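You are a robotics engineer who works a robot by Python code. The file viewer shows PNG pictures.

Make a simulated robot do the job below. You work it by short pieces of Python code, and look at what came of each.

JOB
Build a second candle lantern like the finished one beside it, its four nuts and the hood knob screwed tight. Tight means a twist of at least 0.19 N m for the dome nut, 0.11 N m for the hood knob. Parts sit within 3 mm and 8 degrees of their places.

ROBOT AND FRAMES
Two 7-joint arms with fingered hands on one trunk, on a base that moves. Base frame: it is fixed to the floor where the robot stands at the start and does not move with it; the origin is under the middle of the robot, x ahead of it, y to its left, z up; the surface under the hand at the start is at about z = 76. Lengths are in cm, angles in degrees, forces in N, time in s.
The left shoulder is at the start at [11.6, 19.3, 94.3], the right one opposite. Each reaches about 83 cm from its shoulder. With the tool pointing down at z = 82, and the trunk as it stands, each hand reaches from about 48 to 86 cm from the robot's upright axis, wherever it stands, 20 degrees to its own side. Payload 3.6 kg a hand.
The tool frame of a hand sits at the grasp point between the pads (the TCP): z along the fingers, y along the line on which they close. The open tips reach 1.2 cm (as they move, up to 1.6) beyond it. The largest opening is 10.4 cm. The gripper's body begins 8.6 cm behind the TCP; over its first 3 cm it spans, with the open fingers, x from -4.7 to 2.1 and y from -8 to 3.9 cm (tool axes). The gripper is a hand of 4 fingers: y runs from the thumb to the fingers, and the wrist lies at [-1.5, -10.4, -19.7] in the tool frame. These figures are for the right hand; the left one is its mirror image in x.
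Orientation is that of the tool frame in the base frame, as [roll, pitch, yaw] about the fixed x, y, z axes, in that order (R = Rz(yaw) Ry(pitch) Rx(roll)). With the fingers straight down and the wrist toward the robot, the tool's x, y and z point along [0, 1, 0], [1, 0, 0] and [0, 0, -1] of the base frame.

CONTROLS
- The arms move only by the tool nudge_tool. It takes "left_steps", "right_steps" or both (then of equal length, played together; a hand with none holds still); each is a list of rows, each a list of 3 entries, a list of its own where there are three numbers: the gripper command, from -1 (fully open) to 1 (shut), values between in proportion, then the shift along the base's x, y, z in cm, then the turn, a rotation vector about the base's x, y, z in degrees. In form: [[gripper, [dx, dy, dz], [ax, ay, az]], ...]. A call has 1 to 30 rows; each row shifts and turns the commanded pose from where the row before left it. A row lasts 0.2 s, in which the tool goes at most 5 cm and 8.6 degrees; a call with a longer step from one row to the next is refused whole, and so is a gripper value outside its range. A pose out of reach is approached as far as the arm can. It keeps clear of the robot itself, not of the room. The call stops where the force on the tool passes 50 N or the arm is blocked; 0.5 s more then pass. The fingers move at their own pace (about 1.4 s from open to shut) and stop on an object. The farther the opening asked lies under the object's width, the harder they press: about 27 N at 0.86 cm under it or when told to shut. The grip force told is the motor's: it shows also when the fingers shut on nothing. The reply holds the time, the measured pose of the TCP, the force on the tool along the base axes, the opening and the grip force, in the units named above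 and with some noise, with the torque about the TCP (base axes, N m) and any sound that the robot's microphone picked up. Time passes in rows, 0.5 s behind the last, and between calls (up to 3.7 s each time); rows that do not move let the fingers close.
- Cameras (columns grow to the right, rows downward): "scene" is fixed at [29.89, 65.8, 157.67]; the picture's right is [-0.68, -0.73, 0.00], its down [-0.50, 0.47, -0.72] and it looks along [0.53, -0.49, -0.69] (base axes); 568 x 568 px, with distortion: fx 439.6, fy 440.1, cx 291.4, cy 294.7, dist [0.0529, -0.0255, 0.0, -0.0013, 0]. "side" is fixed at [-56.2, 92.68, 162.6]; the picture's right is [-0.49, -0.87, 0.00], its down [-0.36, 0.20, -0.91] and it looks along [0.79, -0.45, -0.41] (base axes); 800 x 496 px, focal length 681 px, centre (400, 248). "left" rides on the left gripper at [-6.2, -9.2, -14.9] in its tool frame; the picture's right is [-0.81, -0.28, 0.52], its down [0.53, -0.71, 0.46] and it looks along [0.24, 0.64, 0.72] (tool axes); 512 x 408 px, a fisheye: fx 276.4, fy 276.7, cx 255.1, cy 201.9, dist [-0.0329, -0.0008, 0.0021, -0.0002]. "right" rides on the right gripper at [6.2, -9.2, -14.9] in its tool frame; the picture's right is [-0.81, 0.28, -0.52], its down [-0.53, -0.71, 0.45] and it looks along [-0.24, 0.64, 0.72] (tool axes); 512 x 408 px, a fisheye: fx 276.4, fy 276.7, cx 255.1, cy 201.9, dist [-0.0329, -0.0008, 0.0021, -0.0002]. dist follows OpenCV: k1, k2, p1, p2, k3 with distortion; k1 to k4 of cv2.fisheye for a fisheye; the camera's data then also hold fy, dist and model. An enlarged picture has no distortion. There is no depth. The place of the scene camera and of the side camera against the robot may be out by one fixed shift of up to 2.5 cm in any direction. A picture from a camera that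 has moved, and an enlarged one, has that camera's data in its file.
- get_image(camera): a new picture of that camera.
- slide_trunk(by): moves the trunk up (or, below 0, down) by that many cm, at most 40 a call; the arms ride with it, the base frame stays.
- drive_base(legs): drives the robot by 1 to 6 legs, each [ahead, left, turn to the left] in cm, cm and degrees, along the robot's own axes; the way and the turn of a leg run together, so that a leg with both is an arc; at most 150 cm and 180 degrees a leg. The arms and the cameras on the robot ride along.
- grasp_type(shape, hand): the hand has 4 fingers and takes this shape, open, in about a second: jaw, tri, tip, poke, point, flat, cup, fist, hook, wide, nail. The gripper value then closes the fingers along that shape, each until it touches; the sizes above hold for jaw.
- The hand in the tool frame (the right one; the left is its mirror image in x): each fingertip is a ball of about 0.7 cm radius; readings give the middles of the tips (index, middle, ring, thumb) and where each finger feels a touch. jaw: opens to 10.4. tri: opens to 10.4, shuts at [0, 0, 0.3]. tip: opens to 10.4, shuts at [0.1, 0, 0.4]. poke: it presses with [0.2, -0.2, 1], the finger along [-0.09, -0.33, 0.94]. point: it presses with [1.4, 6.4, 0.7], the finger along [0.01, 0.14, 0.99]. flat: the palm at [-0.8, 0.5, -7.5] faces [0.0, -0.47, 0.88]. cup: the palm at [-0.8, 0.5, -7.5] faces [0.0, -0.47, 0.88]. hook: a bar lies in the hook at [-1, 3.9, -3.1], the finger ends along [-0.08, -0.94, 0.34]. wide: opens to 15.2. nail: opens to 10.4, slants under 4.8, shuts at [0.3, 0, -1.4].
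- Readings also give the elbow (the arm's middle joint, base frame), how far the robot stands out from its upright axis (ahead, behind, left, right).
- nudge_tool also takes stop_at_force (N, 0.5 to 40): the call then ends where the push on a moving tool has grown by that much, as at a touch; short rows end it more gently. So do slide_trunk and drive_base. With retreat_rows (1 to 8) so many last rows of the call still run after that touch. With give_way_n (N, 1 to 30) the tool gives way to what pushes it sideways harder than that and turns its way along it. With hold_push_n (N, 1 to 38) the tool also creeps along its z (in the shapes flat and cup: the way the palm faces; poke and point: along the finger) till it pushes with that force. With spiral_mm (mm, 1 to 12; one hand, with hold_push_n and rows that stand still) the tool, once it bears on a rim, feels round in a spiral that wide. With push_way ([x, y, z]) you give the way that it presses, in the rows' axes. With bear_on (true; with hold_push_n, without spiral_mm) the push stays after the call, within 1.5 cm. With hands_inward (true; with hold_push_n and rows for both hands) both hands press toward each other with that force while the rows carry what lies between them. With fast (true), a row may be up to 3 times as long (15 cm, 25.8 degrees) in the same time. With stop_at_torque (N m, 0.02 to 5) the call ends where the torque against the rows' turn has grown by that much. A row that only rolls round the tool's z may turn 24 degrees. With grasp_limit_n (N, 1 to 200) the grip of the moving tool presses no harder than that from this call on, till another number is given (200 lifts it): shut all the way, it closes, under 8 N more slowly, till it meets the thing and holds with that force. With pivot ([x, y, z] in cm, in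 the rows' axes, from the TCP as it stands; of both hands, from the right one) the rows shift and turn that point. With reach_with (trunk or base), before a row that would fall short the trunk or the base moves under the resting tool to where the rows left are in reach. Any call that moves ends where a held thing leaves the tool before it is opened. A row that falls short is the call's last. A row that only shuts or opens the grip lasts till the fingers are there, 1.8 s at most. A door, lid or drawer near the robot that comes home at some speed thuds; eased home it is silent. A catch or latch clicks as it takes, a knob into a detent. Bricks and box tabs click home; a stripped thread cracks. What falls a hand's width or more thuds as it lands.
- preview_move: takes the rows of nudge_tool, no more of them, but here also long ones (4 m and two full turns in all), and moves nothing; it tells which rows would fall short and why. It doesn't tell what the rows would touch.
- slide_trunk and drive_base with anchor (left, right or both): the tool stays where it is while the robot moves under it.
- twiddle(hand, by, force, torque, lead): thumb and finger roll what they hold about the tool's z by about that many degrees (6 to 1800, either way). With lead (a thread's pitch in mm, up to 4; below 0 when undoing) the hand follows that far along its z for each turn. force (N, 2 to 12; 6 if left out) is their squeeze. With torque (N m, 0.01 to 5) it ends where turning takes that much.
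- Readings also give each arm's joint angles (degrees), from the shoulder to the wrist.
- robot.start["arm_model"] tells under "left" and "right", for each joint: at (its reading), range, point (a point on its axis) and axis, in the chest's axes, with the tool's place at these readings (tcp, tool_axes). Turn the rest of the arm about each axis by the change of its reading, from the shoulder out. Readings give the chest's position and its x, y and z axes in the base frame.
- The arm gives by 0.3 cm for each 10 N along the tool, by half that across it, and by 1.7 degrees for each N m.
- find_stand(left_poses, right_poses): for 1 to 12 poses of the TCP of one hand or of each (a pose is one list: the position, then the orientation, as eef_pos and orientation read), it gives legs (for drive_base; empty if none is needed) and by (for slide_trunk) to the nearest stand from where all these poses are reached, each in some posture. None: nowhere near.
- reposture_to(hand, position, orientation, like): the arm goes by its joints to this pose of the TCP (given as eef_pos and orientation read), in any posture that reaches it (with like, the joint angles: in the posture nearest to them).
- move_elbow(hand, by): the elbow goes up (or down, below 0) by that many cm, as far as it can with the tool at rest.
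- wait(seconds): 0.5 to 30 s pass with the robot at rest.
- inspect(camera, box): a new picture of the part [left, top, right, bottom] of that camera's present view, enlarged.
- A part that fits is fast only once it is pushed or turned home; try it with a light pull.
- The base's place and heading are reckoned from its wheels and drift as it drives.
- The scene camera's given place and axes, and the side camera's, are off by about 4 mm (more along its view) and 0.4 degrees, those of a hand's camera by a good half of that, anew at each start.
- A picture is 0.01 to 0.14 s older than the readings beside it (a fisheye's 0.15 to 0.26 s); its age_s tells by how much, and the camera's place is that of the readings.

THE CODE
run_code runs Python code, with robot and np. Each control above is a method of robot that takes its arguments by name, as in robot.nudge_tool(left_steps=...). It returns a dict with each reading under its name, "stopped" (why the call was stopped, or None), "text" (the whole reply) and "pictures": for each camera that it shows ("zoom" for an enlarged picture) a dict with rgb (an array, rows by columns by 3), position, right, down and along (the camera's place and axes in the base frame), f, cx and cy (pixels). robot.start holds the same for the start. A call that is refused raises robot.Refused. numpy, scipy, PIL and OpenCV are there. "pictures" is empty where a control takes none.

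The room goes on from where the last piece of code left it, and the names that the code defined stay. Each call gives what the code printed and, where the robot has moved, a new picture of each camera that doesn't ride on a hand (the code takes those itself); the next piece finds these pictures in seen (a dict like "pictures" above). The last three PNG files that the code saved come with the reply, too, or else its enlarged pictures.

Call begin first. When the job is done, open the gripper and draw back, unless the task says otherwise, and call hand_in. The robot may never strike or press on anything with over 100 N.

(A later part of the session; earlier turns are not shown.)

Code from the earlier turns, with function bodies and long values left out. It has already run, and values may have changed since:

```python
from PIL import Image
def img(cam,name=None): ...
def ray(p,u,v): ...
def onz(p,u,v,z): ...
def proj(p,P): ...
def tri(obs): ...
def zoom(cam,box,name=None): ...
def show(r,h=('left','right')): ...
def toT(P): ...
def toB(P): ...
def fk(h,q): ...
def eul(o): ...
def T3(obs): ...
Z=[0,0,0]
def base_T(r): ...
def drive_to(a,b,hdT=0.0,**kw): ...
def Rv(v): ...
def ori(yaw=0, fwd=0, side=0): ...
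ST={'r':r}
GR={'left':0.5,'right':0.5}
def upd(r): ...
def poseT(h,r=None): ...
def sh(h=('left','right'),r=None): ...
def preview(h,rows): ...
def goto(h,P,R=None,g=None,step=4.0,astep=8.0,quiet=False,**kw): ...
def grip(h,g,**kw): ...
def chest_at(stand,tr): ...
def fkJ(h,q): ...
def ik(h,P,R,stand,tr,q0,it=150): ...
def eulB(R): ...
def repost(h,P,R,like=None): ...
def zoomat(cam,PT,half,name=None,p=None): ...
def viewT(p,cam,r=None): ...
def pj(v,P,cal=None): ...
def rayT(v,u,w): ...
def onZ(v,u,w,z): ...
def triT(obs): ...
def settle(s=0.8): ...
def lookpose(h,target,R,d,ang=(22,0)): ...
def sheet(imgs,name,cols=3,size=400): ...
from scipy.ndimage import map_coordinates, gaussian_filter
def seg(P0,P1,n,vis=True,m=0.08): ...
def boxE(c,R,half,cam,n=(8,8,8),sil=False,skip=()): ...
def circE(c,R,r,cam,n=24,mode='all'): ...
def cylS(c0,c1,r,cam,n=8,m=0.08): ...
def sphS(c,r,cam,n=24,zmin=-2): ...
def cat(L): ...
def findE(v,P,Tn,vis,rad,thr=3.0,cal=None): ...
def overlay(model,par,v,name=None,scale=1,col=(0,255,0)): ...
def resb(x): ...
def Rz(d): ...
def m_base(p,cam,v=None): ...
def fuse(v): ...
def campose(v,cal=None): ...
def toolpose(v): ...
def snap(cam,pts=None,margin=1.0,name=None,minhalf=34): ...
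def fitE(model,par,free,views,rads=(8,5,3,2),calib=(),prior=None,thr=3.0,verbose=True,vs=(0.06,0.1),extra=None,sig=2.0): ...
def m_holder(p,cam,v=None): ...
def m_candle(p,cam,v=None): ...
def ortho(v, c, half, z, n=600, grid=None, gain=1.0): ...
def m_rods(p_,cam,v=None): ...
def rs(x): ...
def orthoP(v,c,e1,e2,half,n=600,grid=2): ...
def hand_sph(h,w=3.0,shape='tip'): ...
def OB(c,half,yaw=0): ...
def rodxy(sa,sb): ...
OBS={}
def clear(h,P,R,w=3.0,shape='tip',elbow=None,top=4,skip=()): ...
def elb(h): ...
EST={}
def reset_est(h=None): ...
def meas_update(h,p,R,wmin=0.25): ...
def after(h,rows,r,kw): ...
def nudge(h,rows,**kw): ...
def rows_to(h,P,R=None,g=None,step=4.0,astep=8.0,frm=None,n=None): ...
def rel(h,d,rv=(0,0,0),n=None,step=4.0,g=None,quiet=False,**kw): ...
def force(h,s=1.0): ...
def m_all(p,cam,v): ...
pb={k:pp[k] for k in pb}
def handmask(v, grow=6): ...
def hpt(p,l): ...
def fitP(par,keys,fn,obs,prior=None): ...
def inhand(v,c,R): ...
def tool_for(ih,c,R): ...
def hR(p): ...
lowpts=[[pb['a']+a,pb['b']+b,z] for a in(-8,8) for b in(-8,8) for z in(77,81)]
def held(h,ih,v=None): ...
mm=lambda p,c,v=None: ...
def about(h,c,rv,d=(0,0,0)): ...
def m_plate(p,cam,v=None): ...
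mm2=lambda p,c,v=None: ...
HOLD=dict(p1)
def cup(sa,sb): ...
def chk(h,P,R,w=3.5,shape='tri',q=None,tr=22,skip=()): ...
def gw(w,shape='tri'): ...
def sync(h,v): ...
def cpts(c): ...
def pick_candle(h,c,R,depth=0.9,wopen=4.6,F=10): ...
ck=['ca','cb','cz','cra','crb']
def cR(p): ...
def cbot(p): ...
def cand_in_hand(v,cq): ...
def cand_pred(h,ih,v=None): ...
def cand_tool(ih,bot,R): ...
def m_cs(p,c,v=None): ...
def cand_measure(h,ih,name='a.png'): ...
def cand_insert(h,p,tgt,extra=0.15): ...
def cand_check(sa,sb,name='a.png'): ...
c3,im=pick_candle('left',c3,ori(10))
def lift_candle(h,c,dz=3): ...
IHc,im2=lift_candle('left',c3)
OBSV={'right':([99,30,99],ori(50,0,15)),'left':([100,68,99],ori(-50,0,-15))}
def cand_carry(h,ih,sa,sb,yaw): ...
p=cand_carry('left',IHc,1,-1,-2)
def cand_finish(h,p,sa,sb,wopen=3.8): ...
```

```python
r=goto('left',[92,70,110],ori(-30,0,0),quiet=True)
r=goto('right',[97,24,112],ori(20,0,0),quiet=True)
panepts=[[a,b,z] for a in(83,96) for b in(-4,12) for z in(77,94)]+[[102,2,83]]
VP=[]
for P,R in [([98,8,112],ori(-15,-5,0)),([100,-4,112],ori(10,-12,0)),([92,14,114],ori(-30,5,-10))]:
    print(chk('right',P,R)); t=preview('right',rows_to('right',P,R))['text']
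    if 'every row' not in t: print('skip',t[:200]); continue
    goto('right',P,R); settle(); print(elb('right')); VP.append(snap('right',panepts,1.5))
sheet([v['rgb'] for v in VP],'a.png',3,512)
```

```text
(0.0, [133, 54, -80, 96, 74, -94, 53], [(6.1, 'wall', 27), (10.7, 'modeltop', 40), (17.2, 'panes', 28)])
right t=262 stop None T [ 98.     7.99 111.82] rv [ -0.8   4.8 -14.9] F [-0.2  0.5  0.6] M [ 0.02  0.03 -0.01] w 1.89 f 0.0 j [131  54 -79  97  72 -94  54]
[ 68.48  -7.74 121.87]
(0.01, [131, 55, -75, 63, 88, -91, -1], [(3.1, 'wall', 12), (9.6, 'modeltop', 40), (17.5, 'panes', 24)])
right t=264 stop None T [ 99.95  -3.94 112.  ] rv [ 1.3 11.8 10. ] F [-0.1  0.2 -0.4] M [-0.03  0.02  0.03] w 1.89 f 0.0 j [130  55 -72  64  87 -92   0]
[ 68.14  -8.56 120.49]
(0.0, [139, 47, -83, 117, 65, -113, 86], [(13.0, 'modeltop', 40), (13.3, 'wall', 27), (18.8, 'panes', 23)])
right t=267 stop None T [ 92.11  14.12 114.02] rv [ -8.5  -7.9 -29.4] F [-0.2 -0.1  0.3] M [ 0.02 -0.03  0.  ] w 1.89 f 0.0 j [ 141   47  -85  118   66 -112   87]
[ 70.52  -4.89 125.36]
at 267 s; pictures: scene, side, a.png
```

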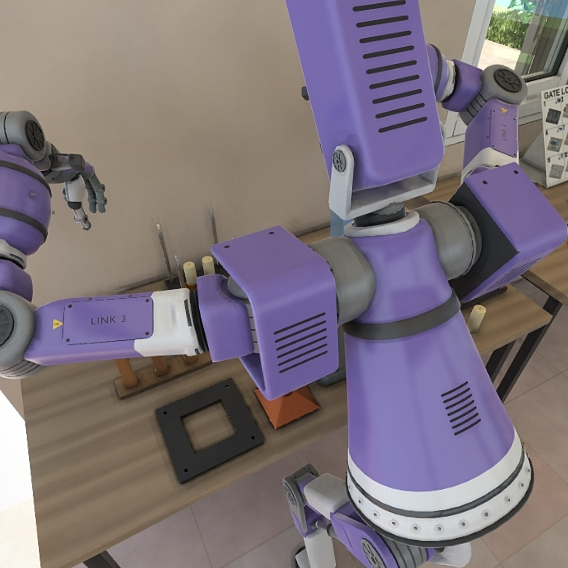

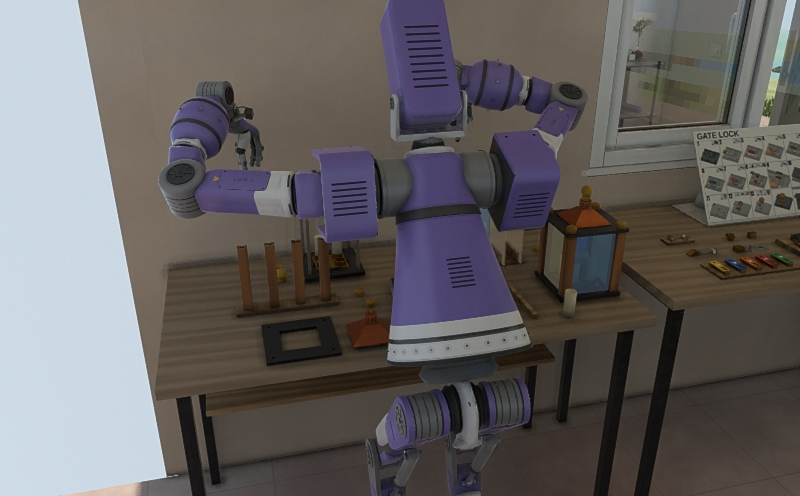

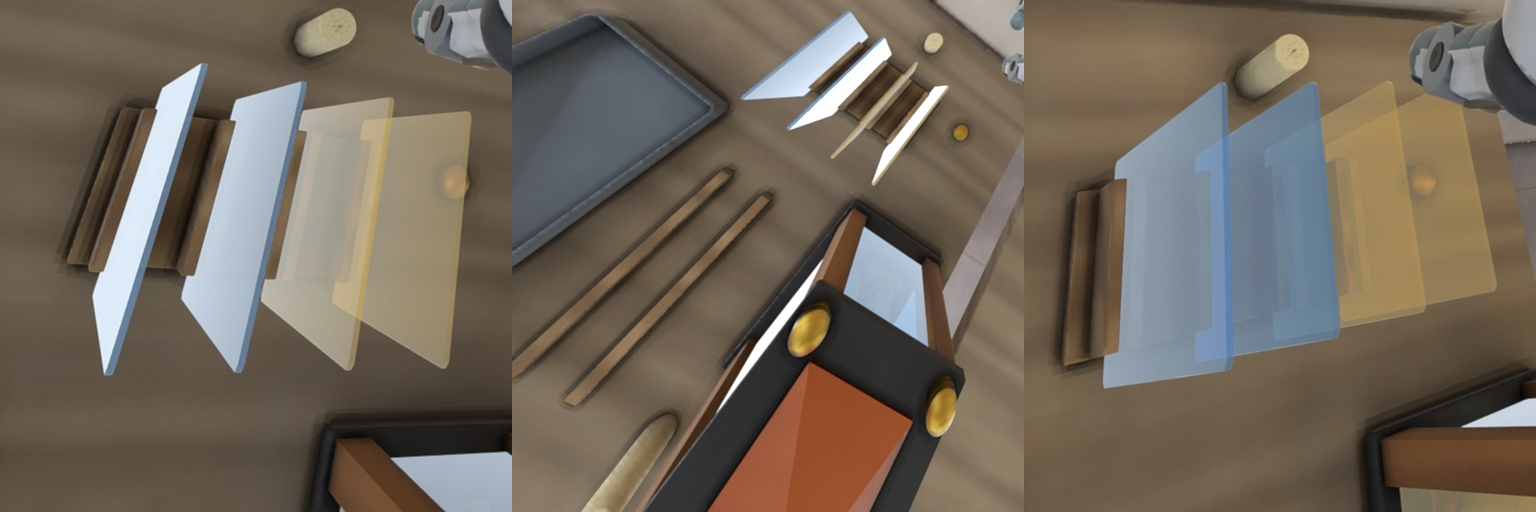

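```python
A,B,C=VP
o=1024
print('p1 back top',triT([(A,204,64),(B,849-512,12),(C,1224-o,83)]),'front',triT([(A,108,375),(B,742-512,98),(C,1231-o,371)]))
print('p2',triT([(A,304,82),(B,885-512,39),(C,1313-o,82)]),triT([(A,239,373),(B,788-512,129),(C,1339-o,337)]))
print('p3',triT([(A,391,98),(B,916-512,63),(C,1391-o,82)]),triT([(A,351,370),(B,832-512,158),(C,1424-o,313)]))
print('p4',triT([(A,470,112),(B,946-512,86)]),triT([(A,446,368),(B,875-512,185),(C,1496-o,289)]))
print('p1 bottom',triT([(A,93,296),(C,1104-o,387)]))
print('c2',triT([(A,341,26),(B,934-512,41),(C,1292-o,52)]))
print('nut4',triT([(A,456,179),(B,961-512,131),(C,1423-o,180)]))
print('model corner',onZ(A,325,425,77.3),onZ(B,811-512,326,96.3),onZ(B,942-512,403,96.3))
F=C['full']
Image.fromarray(ortho(F,[100,15],14,76,700,2)).save('a.png')
```

```text
p1 back top (array([96.03, 11.93, 93.24]), [0.07, 0.05, 0.03]) front (array([83.98, 11.97, 93.31]), [0.07, 0.07, 0.14])
p2 (array([96.1 ,  6.58, 92.86]), [0.06, 0.08, 0.03]) (array([83.97,  6.73, 93.34]), [0.05, 0.03, 0.07])
p3 (array([95.97,  1.54, 93.38]), [0.11, 0.05, 0.07]) (array([83.91,  1.46, 93.17]), [0.09, 0.04, 0.09])
p4 (array([95.91, -3.33, 94.08]), [0.09, 0.09]) (array([83.96, -3.87, 93.13]), [0.03, 0.03, 0.05])
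p1 bottom (array([83.97, 12.03, 76.47]), [0.02, 0.02])
c2 (array([101.55,   2.06,  82.83]), [0.21, 0.15, 0.09])
nut4 (array([ 92.6 , -12.71,  76.91]), [0.13, 0.08, 0.19])
model corner [77.5 -4.3 77.3] [75.73 -6.27 96.3 ] [ 75.43 -19.82  96.3 ]
at 267 s; pictures: a.png
```

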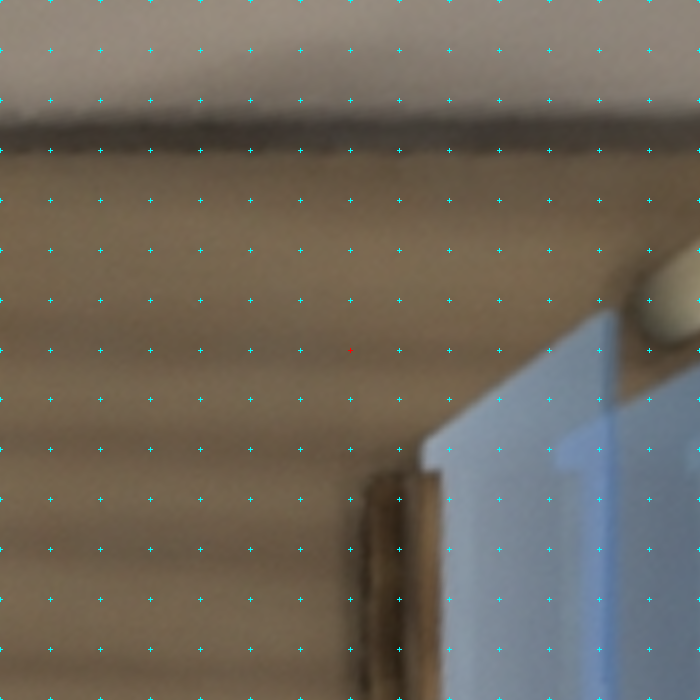

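```python
OBS['wall']=OB([118.2,40,120],[10,150,80]); OBS['panes']=OB([90,4.1,84.7],[6.2,8.2,8.7])
OBS['model']=OB([68.9,-13,86],[8.7,8.7,10]); OBS['modeltop']=OB([68.9,-13,100],[2.5,2.5,5.5]); OBS['modelhood']=OB([68.9,-13,97],[5,5,2])
OBS['cb']=OB([100,49.85,81.5],[1.4,3.9,3.9])
def shift_obs(d):
    for n in list(OBS):
        if n.startswith('rod') or n=='cb': c,hf,R=OBS[n]; OBS[n]=(c+np.array(d),hf,R)
for fw,yw in((-15,0),(-15,8),(-20,0),(-20,8)):
    R=ori(yw,fw); tip=np.array([pb['a']-6.5,pb['b'],77.55]); P=tip-R@[0.2,-0.2,1]
    a=chk('right',P,R,0.5,'tip'); shift_obs([-4.3,0,0]); b=chk('right',P+[-4.3,0,0],R,0.5,'tip'); shift_obs([4.3,0,0]); print(fw,yw,a,b[2])
r=goto('right',[92,30,112],ori(0,0,0),quiet=True)
r=upd(robot.grasp_type(shape='poke',hand='right')); print(r['right_fingertips'],r['right_gripper_width']); GR['right']=-1
```

```text
-15 0 (0.0, [103, -5, -100, 71, 55, -74, 84], [(1.1, 'cb', 12), (1.5, 'rodFR', 9), (2.8, 'rodFL', 0)]) [(1.1, 'cb', 12), (1.5, 'rodFR', 9), (2.4, 'posts', 0)]
-15 8 (0.01, [103, -2, -99, 73, 56, -69, 77], [(0.7, 'cb', 12), (0.8, 'rodFR', 4), (3.8, 'rodFL', 0)]) [(0.7, 'cb', 12), (0.8, 'rodFR', 4), (1.8, 'posts', 0)]
-20 0 (0.0, [102, -6, -98, 66, 61, -74, 78], [(0.4, 'cb', 12), (1.2, 'rodFL', 0), (1.5, 'rodFR', 4)]) [(0.4, 'cb', 12), (1.2, 'rodFL', 0), (1.5, 'rodFR', 4)]
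-20 8 (0.0, [102, -3, -97, 68, 62, -69, 71], [(0.1, 'cb', 12), (0.6, 'rodFR', 5), (2.2, 'rodFL', 0)]) [(0.1, 'cb', 12), (0.6, 'rodFR', 5), (2.2, 'rodFL', 0)]
[[0.27, -0.61, 0.13], [-0.85, -0.43, -4.27], [-2.51, -0.76, -5.15], [1.71, 0.37, -3.67]] 0.0
at 270 s; pictures: scene, side
```

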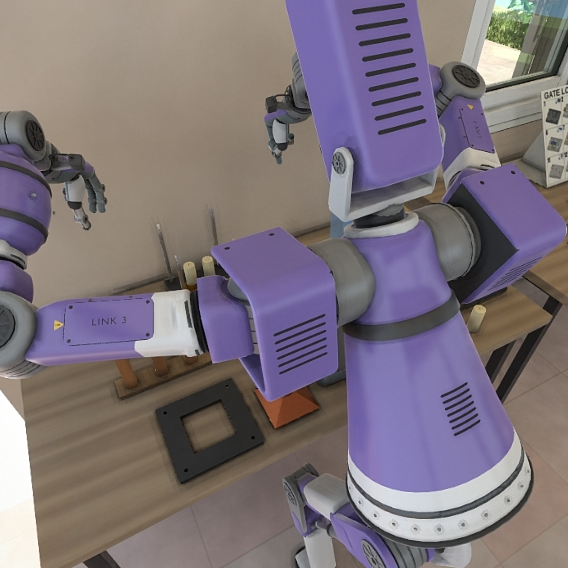

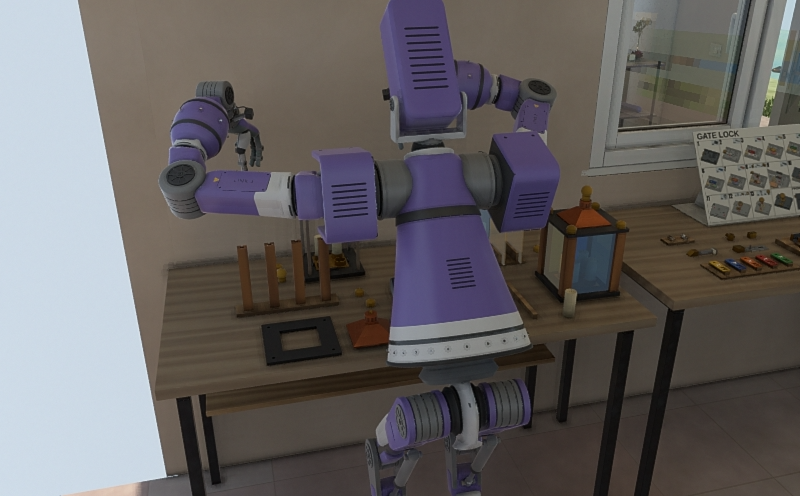

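```python
R=ori(0,-11); tip=np.array([pb['a']-6.4,pb['b']-0.05,77.55]); P=tip-R@[0.2,-0.3,0.95]
a=chk('right',P,R,0.5,'tip'); shift_obs([-4.3,0,0]); b=chk('right',P+[-4.3,0,0],R,0.5,'tip'); shift_obs([4.3,0,0]); print(a,b[2])
r=goto('left',*OBSV['left'],quiet=True)
reset_est('right')
r=goto('right',[P[0],P[1],103],R,quiet=True)
r=goto('right',P+[0,0,1.0],R,step=2,stop_at_force=3); print(clear('right',*poseT('right'),0.5,'tip',elb('right')))
r=rel('right',[0,0,-1.5],n=12,stop_at_force=2.5); print(r.get('right_touch'))
settle(); va=snap('left',lowpts,1.5,'a.png')
```

```text
(0.0, [105, -4, -104, 74, 53, -72, 90], [(1.4, 'cb', 27), (1.5, 'rodFR', 9), (3.9, 'rodFL', 0)]) [(1.1, 'posts', 0), (1.4, 'cb', 27), (1.5, 'rodFR', 9)]
right t=284 stop None T [91.48 49.51 79.36] rv [-0.2 11.   0.1] F [-0.   0.1  0.2] M [0.01 0.01 0.  ] w 0.0 f 0.0 j [ 97  -3 -93  75  44 -79  84]
[(1.4, 'cb', 27), (1.5, 'rodFR', 9), (4.0, 'rodFL', 0), (5.4, 'posts', 0)]
right t=286 stop stopped in row 8 (right hand): the force on the tool changed by as much as was asked; the commanded pose now lies on the row's line, as far along as the tool got T [91.63 49.56 78.72] rv [-0.2 11.   0.1] F [ 0.2 -0.6  0.3] M [ 0.03 -0.   -0.04] w 0.0 f 0.0 j [ 96  -4 -94  74  43 -78  84]
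None
at 286 s; pictures: scene, side, a.png
```

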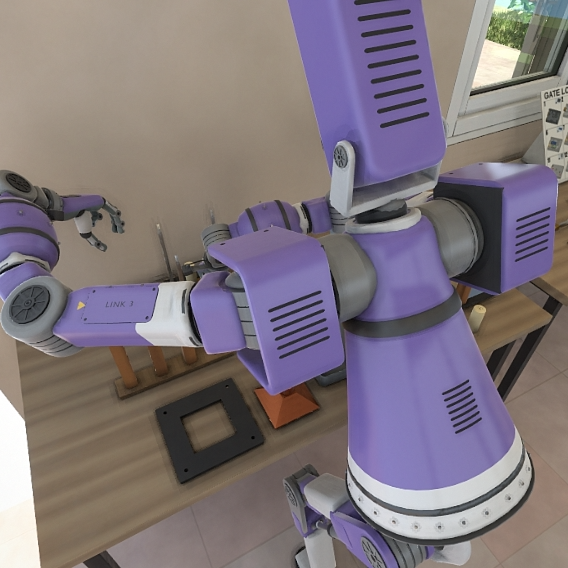

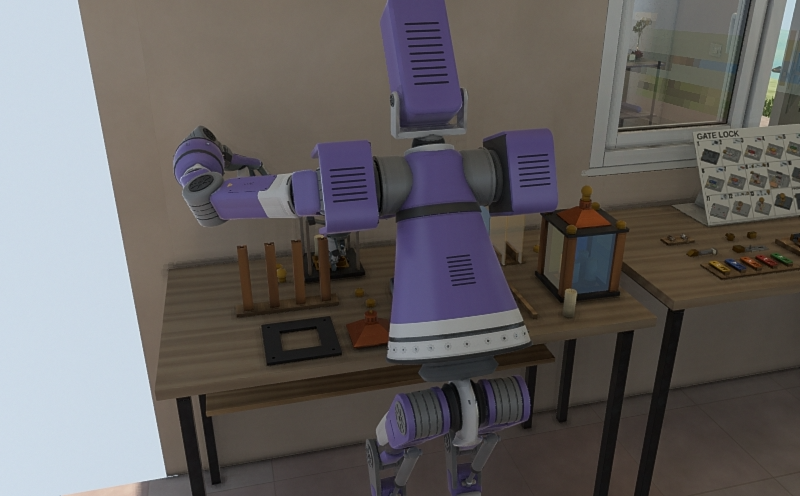

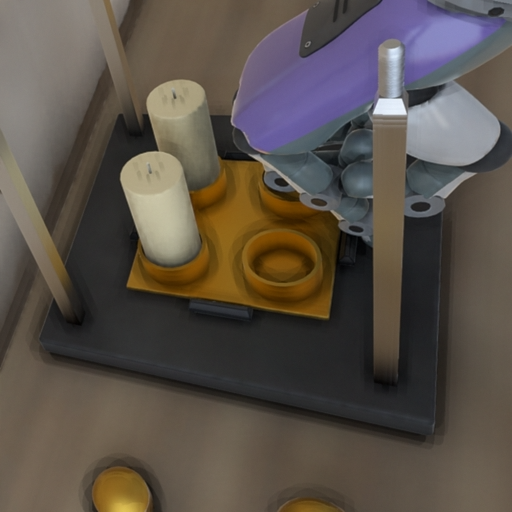

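```python
rows=[[GR['right'],Z,Z]]*5+[[GR['right'],toB([-0.15,0,0]).tolist(),Z]]*8
r=nudge('right',rows,hold_push_n=15,push_way=[0,0,-1],bear_on=True); sh('right'); print(r.get('right_touch'))
print(r['text'].splitlines()[-1])
def locate_base(views,rads=(12,8,5,3,2),vs=(0.06,0.1),guess=None):
    global pb,HOLD
    def m(p,c,v=None):
        q=dict(p); d=Rz(p['yaw'])@HREL[:3]; q.update(ha=p['a']+d[0],hb_=p['b']+d[1],hy=p['yaw']+HREL[3])
        q.pop('ka',None)
        return m_base(q,c)+(m_holder(q,c) if USEH else [])
    p={**HOLD,**pb}; p.update(guess or {})
    p=fitE(m,p,['a','b','yaw'],views,rads=rads,vs=vs)
    d=Rz(p['yaw'])@HREL[:3]; p.update(ha=p['a']+d[0],hb_=p['b']+d[1],hy=p['yaw']+HREL[3])
    pb={k:p[k] for k in pb if k[0]!='k'}; HOLD={k:p[k] for k in HOLD if k[0]!='k'}
    for n,(sa,sb) in dict(FL=(-1,1),FR=(-1,-1),BL=(1,1),BR=(1,-1)).items():
        c,hf,_=OBS['rod'+n]; OBS['rod'+n]=OB([*rodxy(sa,sb),c[2]],hf,pb['yaw'])
    OBS['cb']=OB([*(np.array([pb['a'],pb['b'],0])+Rz(pb['yaw'])@[2.5,0,0])[:2],81.5],[1.4,3.9,3.9],pb['yaw'])
    return [overlay(m,p,v) for v in views]
USEH=True; KNOB=[pb['ka'],pb['kb'],pb['kz'],pb['kr']]
HREL=np.r_[Rz(-pb['yaw'])@[HOLD['ha']-pb['a'],HOLD['hb_']-pb['b'],0],HOLD['hy']-pb['yaw']]
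va=snap('left',lowpts,2); Image.fromarray(overlay(m_base,pb,va)).save('a.png')
```

```text
right t=290 stop None T [90.52 49.56 78.92] rv [ 0.5 10.4 -0.1] F [ 3.7 -0.2 13.9] M [ 0.07 -0.14 -0.02] w 0.0 f 0.0 j [ 95  -3 -93  77  42 -80  86]
[[0.36, 0.69, 1.13], None, None, None]
chest axes: [[0.8535, -0.2218, -0.4715], [0.2516, 0.9678, 0.0002], [0.4563, -0.1188, 0.8819]]
at 290 s; pictures: scene, side, a.png
```

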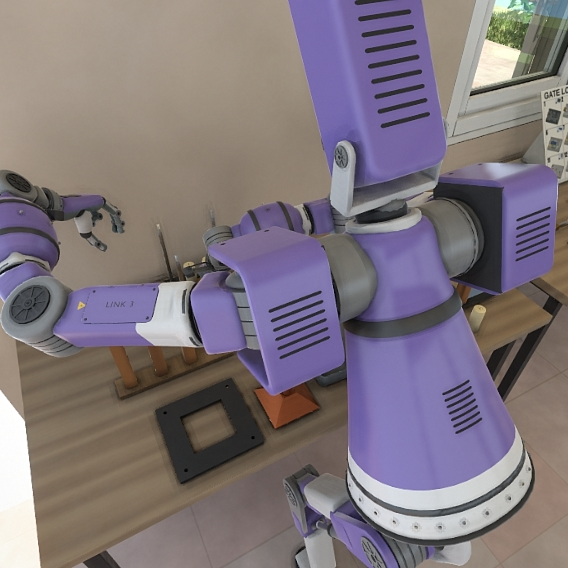

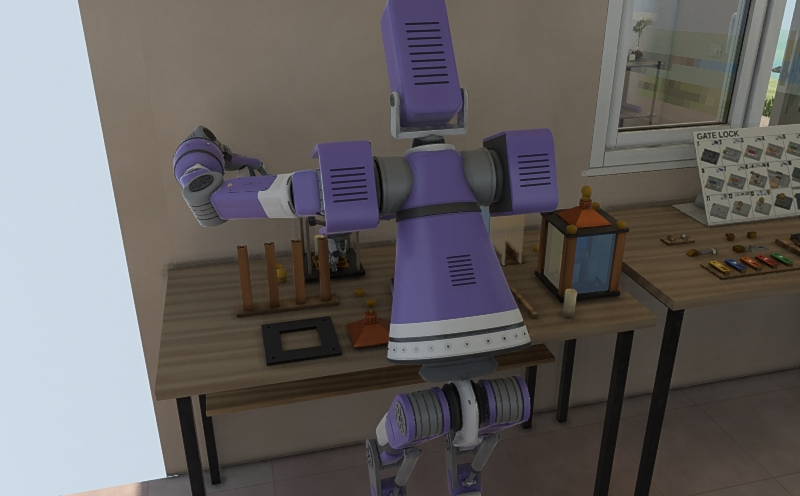

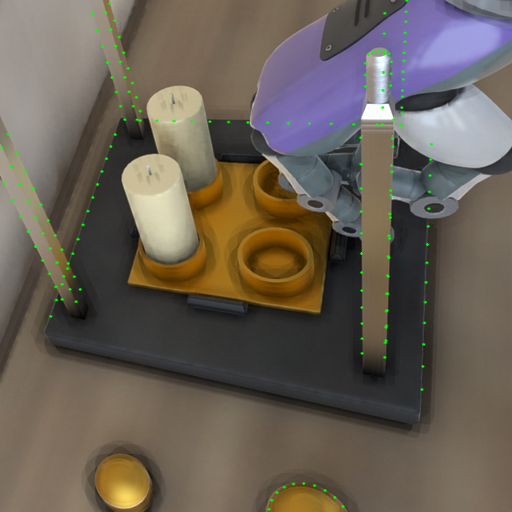

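```python
for i in range(2):
    rows=[[GR['right'],toB([-0.15,0,0]).tolist(),Z]]*6+[[GR['right'],Z,Z]]*2
    r=nudge('right',rows,hold_push_n=15,push_way=[0,0,-1],bear_on=True); sh('right'); print(r.get('right_touch'),r['right_fingertips'][0])
    va=snap('left',lowpts,2); ims=locate_base([va])
Image.fromarray(ims[0]).save('a.png')
```

```text
right t=292 stop None T [89.65 49.73 78.77] rv [ 0.6 10.5 -0. ] F [ 3.9  0.7 15.8] M [ 0.09 -0.09  0.  ] w 0.0 f 0.0 j [ 95  -2 -93  79  41 -81  87]
[[0.54, 0.41, 1.11], None, None, None] [0.2, 0.19, 0.29]
a=97.457(0.08) b=49.760(0.08) yaw=0.681(0.14) | n,med [(272, 0.35)]
right t=294 stop None T [88.34 49.61 77.87] rv [ 0.1 11.1  0. ] F [-0.8 -0.8  1.6] M [-0.   -0.02  0.01] w 0.0 f 0.1 j [ 94  -2 -94  80  40 -82  88]
[[0.23, 0.6, 0.13], None, None, None] [0.29, -0.25, 0.21]
a=97.434(0.08) b=49.881(0.08) yaw=0.625(0.14) | n,med [(280, 0.3)]
at 294 s; pictures: scene, side, a.png
```

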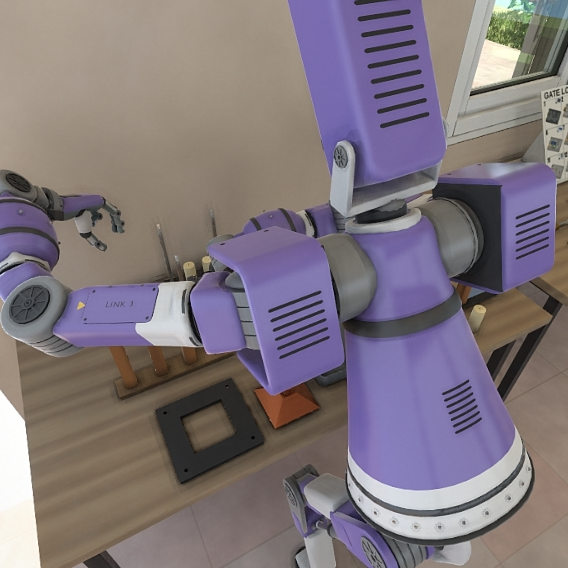

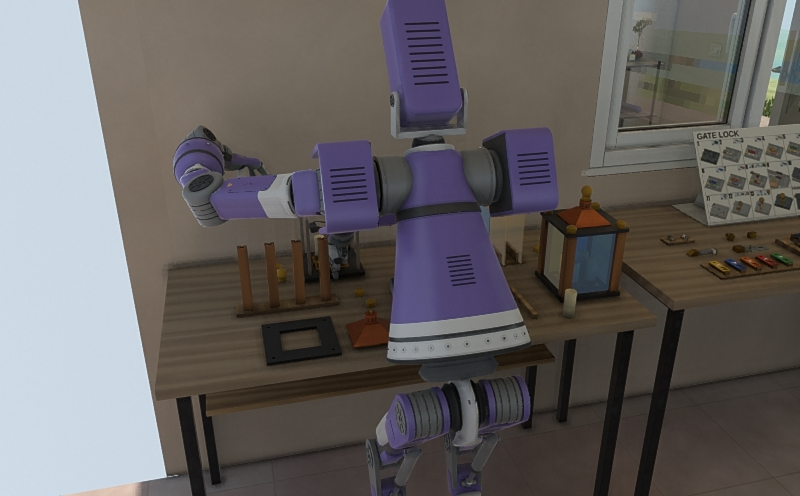

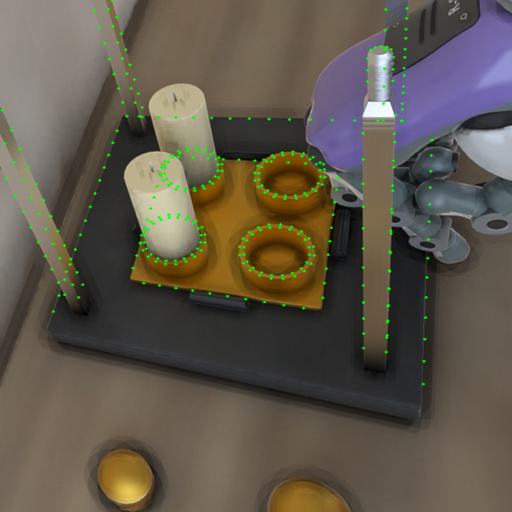

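```python
reset_est('right')
r=rel('right',[-0.3,0,0],n=1,quiet=True)
r=rel('right',[0,0,4],step=1,stop_at_force=4,quiet=True)
r=rel('right',[1.5,0,20],step=2.5,stop_at_force=4)
WV=[]
wpts=[[109,b,z] for b in(30,40) for z in(74,92)]
for P,R in [([92,34,104],ori(-10,0,0)),([96,22,100],ori(25,0,0))]:
    goto('right',P,R,quiet=True); settle(); WV.append(snap('right',wpts,0.5))
def wallim(v,a,n=300):
    im=orthoP(v,[a,35,86],[0,-1,0],[0,0,-1],5,n,None).astype(float).mean(2)
    return gaussian_filter(im,1.5)-gaussian_filter(im,10)
for a in np.arange(107.5,112.1,0.25):
    x,y=wallim(WV[0],a),wallim(WV[1],a); print(a,round(np.corrcoef(x.ravel(),y.ravel())[0,1],3),end='; ')
sheet([WV[0]['rgb'],WV[1]['rgb'],ortho(WV[0],[108.5,35],3,76.05,512,0.5,1.5)],'a.png',3,512)
```

```text
right t=305 stop None T [ 89.59  49.63 101.78] rv [ 0.1 11.1  0. ] F [-0.1 -0.7 -0.2] M [ 0.03 -0.03 -0.01] w 0.0 f 0.0 j [123  -2 -84  86  68 -95  86]
107.5 -0.011; 107.75 -0.091; 108.0 -0.166; 108.25 -0.037; 108.5 0.157; 108.75 0.406; 109.0 0.615; 109.25 0.699; 109.5 0.622; 109.75 0.425; 110.0 0.203; 110.25 -0.002; 110.5 -0.157; 110.75 -0.209; 111.0 -0.182; 111.25 -0.13; 111.5 -0.035; 111.75 0.066; 112.0 0.133;
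at 310 s; pictures: scene, side, a.png
```

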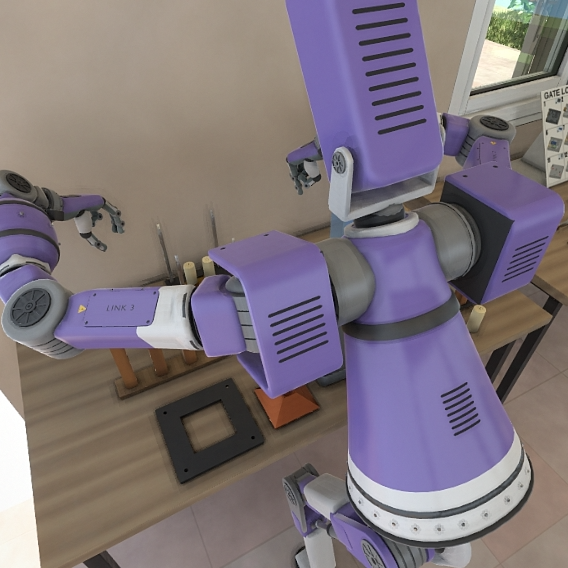

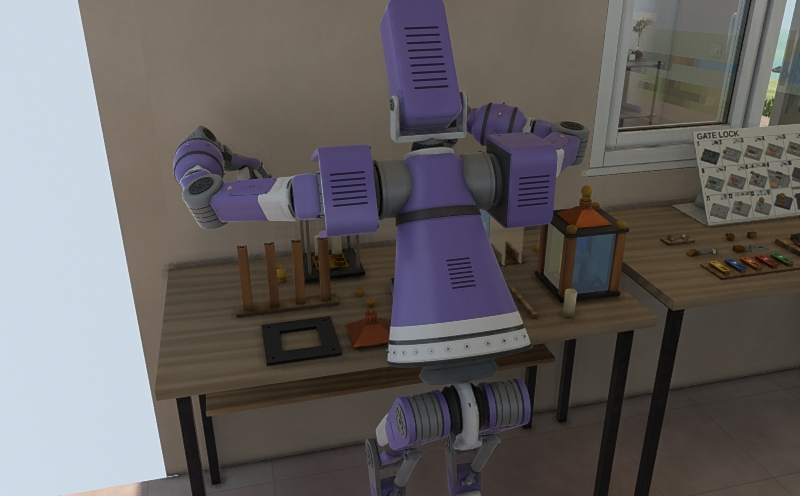

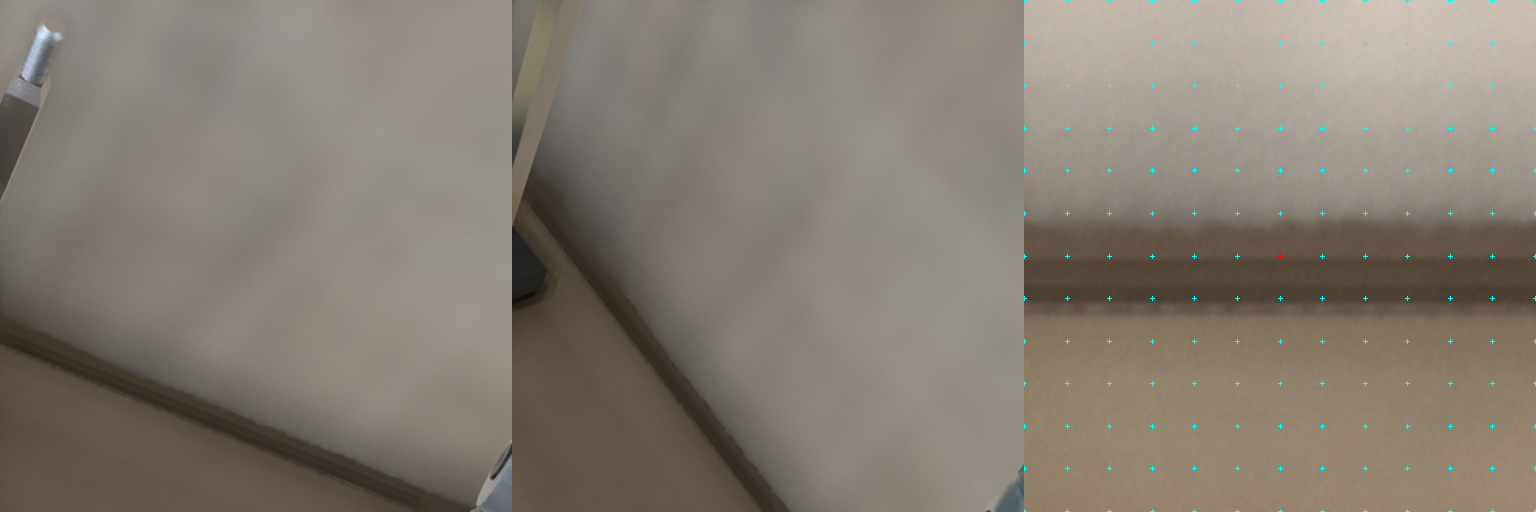

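```python
OBS['wall']=OB([119.0,40,120],[10,150,80])
pb.update(a=97.475,b=49.824,yaw=0.61); HOLD.update(ha=97.532,hb_=49.823,hy=0.565,a=97.475,b=49.824,yaw=0.61)
r=upd(robot.grasp_type(shape='tip',hand='right')); GR['right']=-1
R=ori(0,0,35); rod=np.array([*rodxy(-1,-1),83.0]); P=rod-R@[0,0,0.2]
print(chk('right',P,R,4,'tip',skip=('rodFR',)),clear('right',P,R,4,'tip'))
print(chk('right',P+[-3.3,-3.3,0],R,4,'tip',skip=('rodFR',)),chk('right',P+[0,-5,3],R,4,'tip'))
r=goto('right',[90.7,34,100],R,g=gw(4),quiet=True)
r=goto('right',P+[0,-5,2],R,step=2.5,stop_at_force=4); print(elb('right'),clear('right',*poseT('right'),4,'tip',elb('right')))
r=goto('right',P,R,step=1,stop_at_force=3); print(elb('right'),clear('right',*poseT('right'),4,'tip',elb('right')))
settle(); v=snap('right',None,name='a.png')
```

```text
(0.0, [83, 30, -83, 110, 21, -55, 102], [(2.5, 'model', 39), (3.8, 'panes', 36), (4.9, 'cb', 25)]) [(1.5, 'rodFR', 23), (4.9, 'cb', 25), (8.9, 'rodBR', 25), (12.5, 'rodFL', 24)]
(0.0, [81, 38, -83, 120, 18, -56, 104], [(-0.4, 'model', 39), (1.5, 'modelhood', 39), (3.9, 'modeltop', 39)]) (0.0, [87, 40, -81, 117, 28, -54, 100], [(1.6, 'modelhood', 39), (1.8, 'model', 39), (2.9, 'modeltop', 39)])
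right t=319 stop None T [90.65 37.83 85.07] rv [35.  -0.1 -0. ] F [-0.1  0.2  0.2] M [-0.01  0.05 -0.01] w 4.12 f 0.0 j [ 88  40 -85 117  25 -52 102]
[ 71.01  -2.04 102.79] [(1.5, 'modelhood', 39), (1.6, 'model', 39), (2.9, 'modeltop', 39), (4.2, 'panes', 36)]
right t=322 stop None T [90.82 42.86 83.11] rv [35.  -0.1 -0. ] F [-0.7 -0.6  1. ] M [-0.    0.01  0.03] w 4.12 f 0.0 j [ 86  30 -86 111  21 -55 105]
[ 72.71   2.28 100.9 ] [(1.5, 'rodFR', 23), (2.8, 'model', 39), (3.7, 'panes', 36), (4.8, 'cb', 25)]
at 322 s; pictures: scene, side, a.png
```

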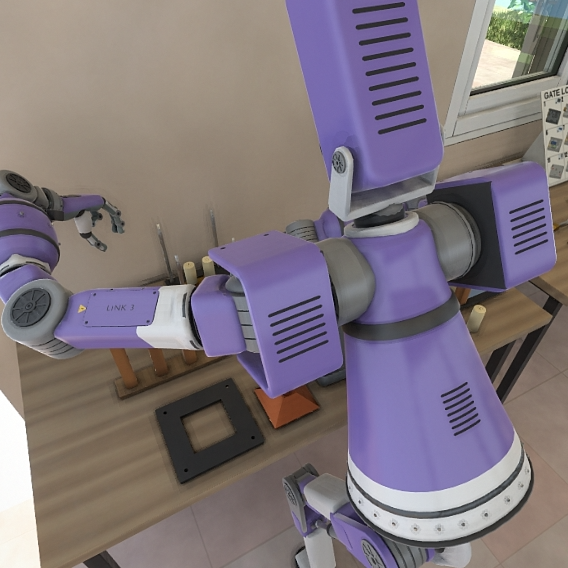

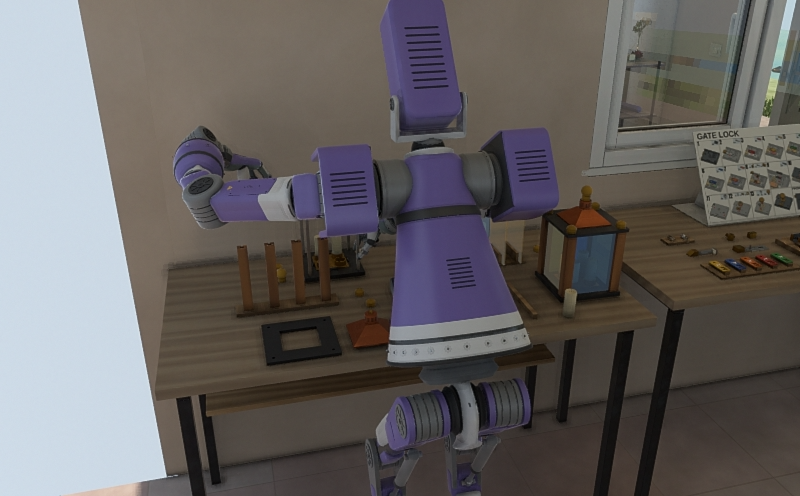

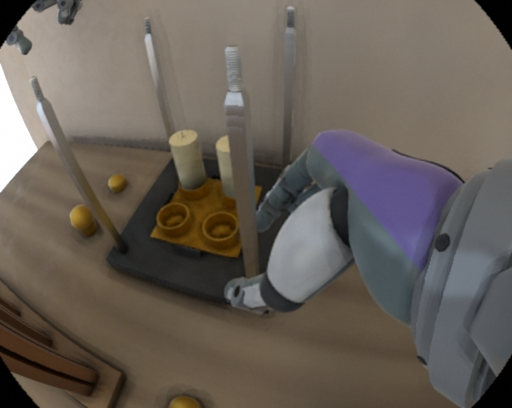

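```python
r=upd(robot.move_elbow(hand='right',by=12)); sh('right'); print(elb('right'),clear('right',*poseT('right'),4,'tip',elb('right')))
r=grip('right',1.0,grasp_limit_n=20); sh('right'); print(r.get('right_touch'))
r=rel('right',[-0.7,-0.7,0],n=7,stop_at_force=14); print(force('right'),ST['r'].get('right_touch'),elb('right'))
va=snap('left',lowpts,2); ims=locate_base([va],rads=(20,12,8,5,3,2),guess=dict(a=pb['a']-0.3,b=pb['b']-0.3)); Image.fromarray(ims[0]).save('a.png')
```

```text
right t=324 stop None T [90.81 42.81 83.12] rv [35.  -0.  -0.1] F [-0.3  0.4 -0.2] M [0.05 0.   0.01] w 4.12 f 0.1 j [ 116   24 -121  111   15  -46  142]
[ 78.34   5.51 113.11] [(1.5, 'rodFR', 23), (4.9, 'cb', 25), (7.2, 'panes', 36), (8.9, 'rodBR', 25)]
right t=326 stop None T [90.81 42.86 83.08] rv [34.9 -0.1 -0.1] F [0.2 0.9 0.9] M [-0.02 -0.01 -0.03] w 0.25 f 19.6 j [ 116   24 -121  111   15  -46  142]
[[0.13, 0.42, 0.41], None, None, [0.06, -0.36, 0.31]]
right t=328 stop None T [90.45 42.71 83.16] rv [35.  -0.4  0.1] F [ 9.2 10.5 -0.3] M [-0.02 -0.05  0.  ] w 0.24 f 20.0 j [ 114   26 -119  112   14  -46  140]
(array([ 8.23, 10.91, -0.2 ]), array([ 0.05, -0.06,  0.  ])) [[0.1, 0.61, 0.52], None, None, [0.16, -0.19, 0.22]] [ 77.92   4.6  112.13]
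a=97.407(0.08) b=49.868(0.08) yaw=0.639(0.12) | n,med [(299, 0.24)]
at 329 s; pictures: scene, side, a.png
```

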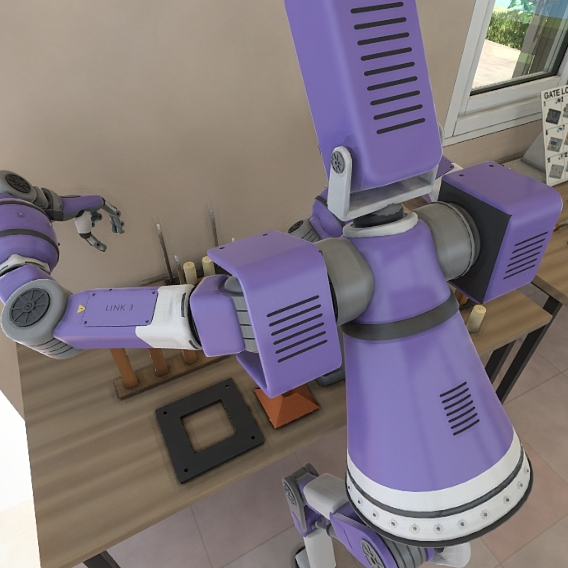

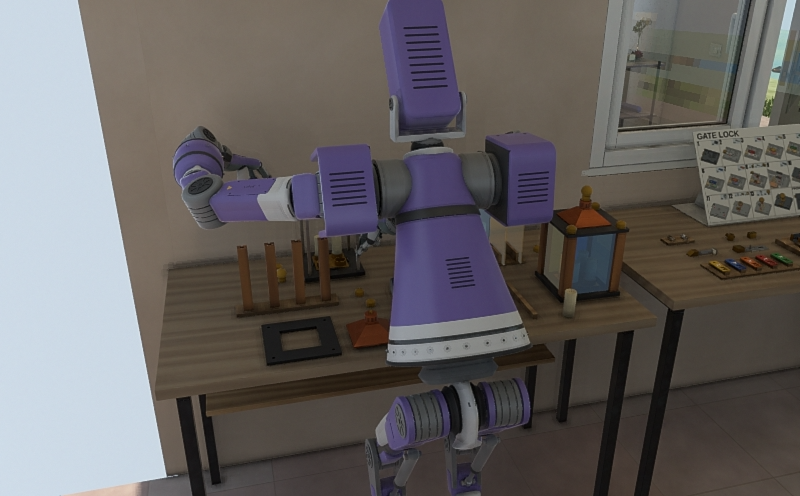

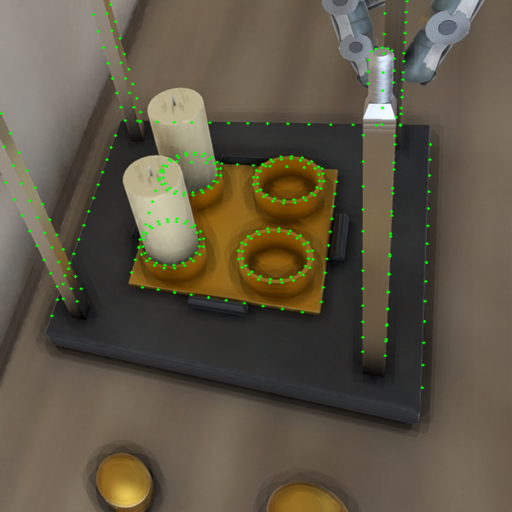

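```python
r=rel('right',[0.6,0.65,0],n=4); print(force('right'))
r=grip('right',gw(4)); reset_est('right')
r=rel('right',[0,-4,3],step=1.5,stop_at_force=4); print(elb('right'))
r=rel('right',[0,0,16],step=2.5,stop_at_force=4); print(elb('right'))
r=goto('right',[94,32,104],ori(0,0,0)); print(elb('right'))
pb.update(a=97.475,b=49.824,yaw=0.61); HOLD.update(ha=97.532,hb_=49.823,hy=0.565,a=97.475,b=49.824,yaw=0.61)
r=goto('left',[96,60,106],ori(-45,0,-35))
ims=[]
for shp,w in(('tip',2.0),('tip',3.2),('tri',2.0),('tri',3.2),('tri',0.2),('tri',1.4)):
    if ST['r']['right_shape']!=shp: upd(robot.grasp_type(shape=shp,hand='right'))
    grip('right',gw(w)); settle(1.0); p,R=poseT('right')
    v=snap('left',np.array([[0,y,z] for y in(-6,6) for z in(-10,2)])@R.T+p,1)
    ims.append(orthoP(v,p+R@[0,0,-4],-R[:,1],R[:,2],7,420,1)); print(shp,ST['r']['right_gripper_width'],ST['r']['right_fingertips'])
sheet(ims,'a.png',3,420)
```

```text
right t=330 stop None T [90.79 42.78 83.07] rv [35.  -0.2 -0.2] F [-0.7 -2.1  1.9] M [-0.01  0.02 -0.03] w 0.17 f 19.6 j [ 114   25 -119  111   16  -46  139]
(array([-0.06, -1.36,  3.  ]), array([-0.01,  0.03, -0.02]))
right t=335 stop None T [90.65 38.79 86.15] rv [35.  -0.1 -0.1] F [-0.1 -0.8  0.1] M [-0.   -0.02 -0.01] w 4.28 f 0.1 j [ 119   33 -120  117   19  -44  136]
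[ 76.14   0.7  114.7 ]
right t=342 stop None T [ 90.71  38.75 102.31] rv [35.  -0.1 -0.1] F [-0.2 -0.6 -0.3] M [ 0.    0.   -0.01] w 4.28 f 0.1 j [ 147   35 -119  124   51  -42  126]
[ 73.36  -0.05 127.66]
right t=344 stop None T [ 94.12  32.01 104.1 ] rv [-0.3  0.4 -0.2] F [ 0.6  0.7 -0.5] M [ 0.02  0.01 -0.01] w 4.28 f 0.0 j [ 152   26 -113  111   77  -68   88]
[ 73.73   4.1  130.57]
left t=345 stop None T [ 95.87  59.99 105.98] rv [-32.6 -13.6 -43.6] F [-0.5 -0.5  0.5] M [ 0.   -0.01 -0.01] w 4.03 f 0.1 j [ 87  67 -43  88 127 -62 -28]
tip 2.02 [[0.01, 1.82, 0.4], [-0.85, -0.37, -4.7], [-2.54, -0.76, -5.49], [0.02, -1.95, 0.33]]
tip 3.19 [[-0.03, 2.35, 0.39], [-0.85, -0.37, -4.7], [-2.54, -0.76, -5.49], [0.0, -2.55, 0.25]]
tri 2.05 [[0.79, 1.8, 0.33], [-0.89, 1.78, 0.37], [-2.57, -0.68, -5.64], [-0.04, -1.79, 0.25]]
tri 3.31 [[0.82, 2.34, 0.34], [-0.79, 2.33, 0.42], [-2.57, -0.68, -5.64], [-0.01, -2.48, 0.26]]
tri 0.35 [[0.8, 0.89, 0.36], [-0.87, 0.92, 0.29], [-2.52, -0.72, -5.47], [0.0, -1.04, 0.34]]
tri 1.48 [[0.85, 1.46, 0.4], [-0.91, 1.5, 0.44], [-2.52, -0.72, -5.47], [0.01, -1.56, 0.29]]
at 359 s; pictures: scene, side, a.png
```

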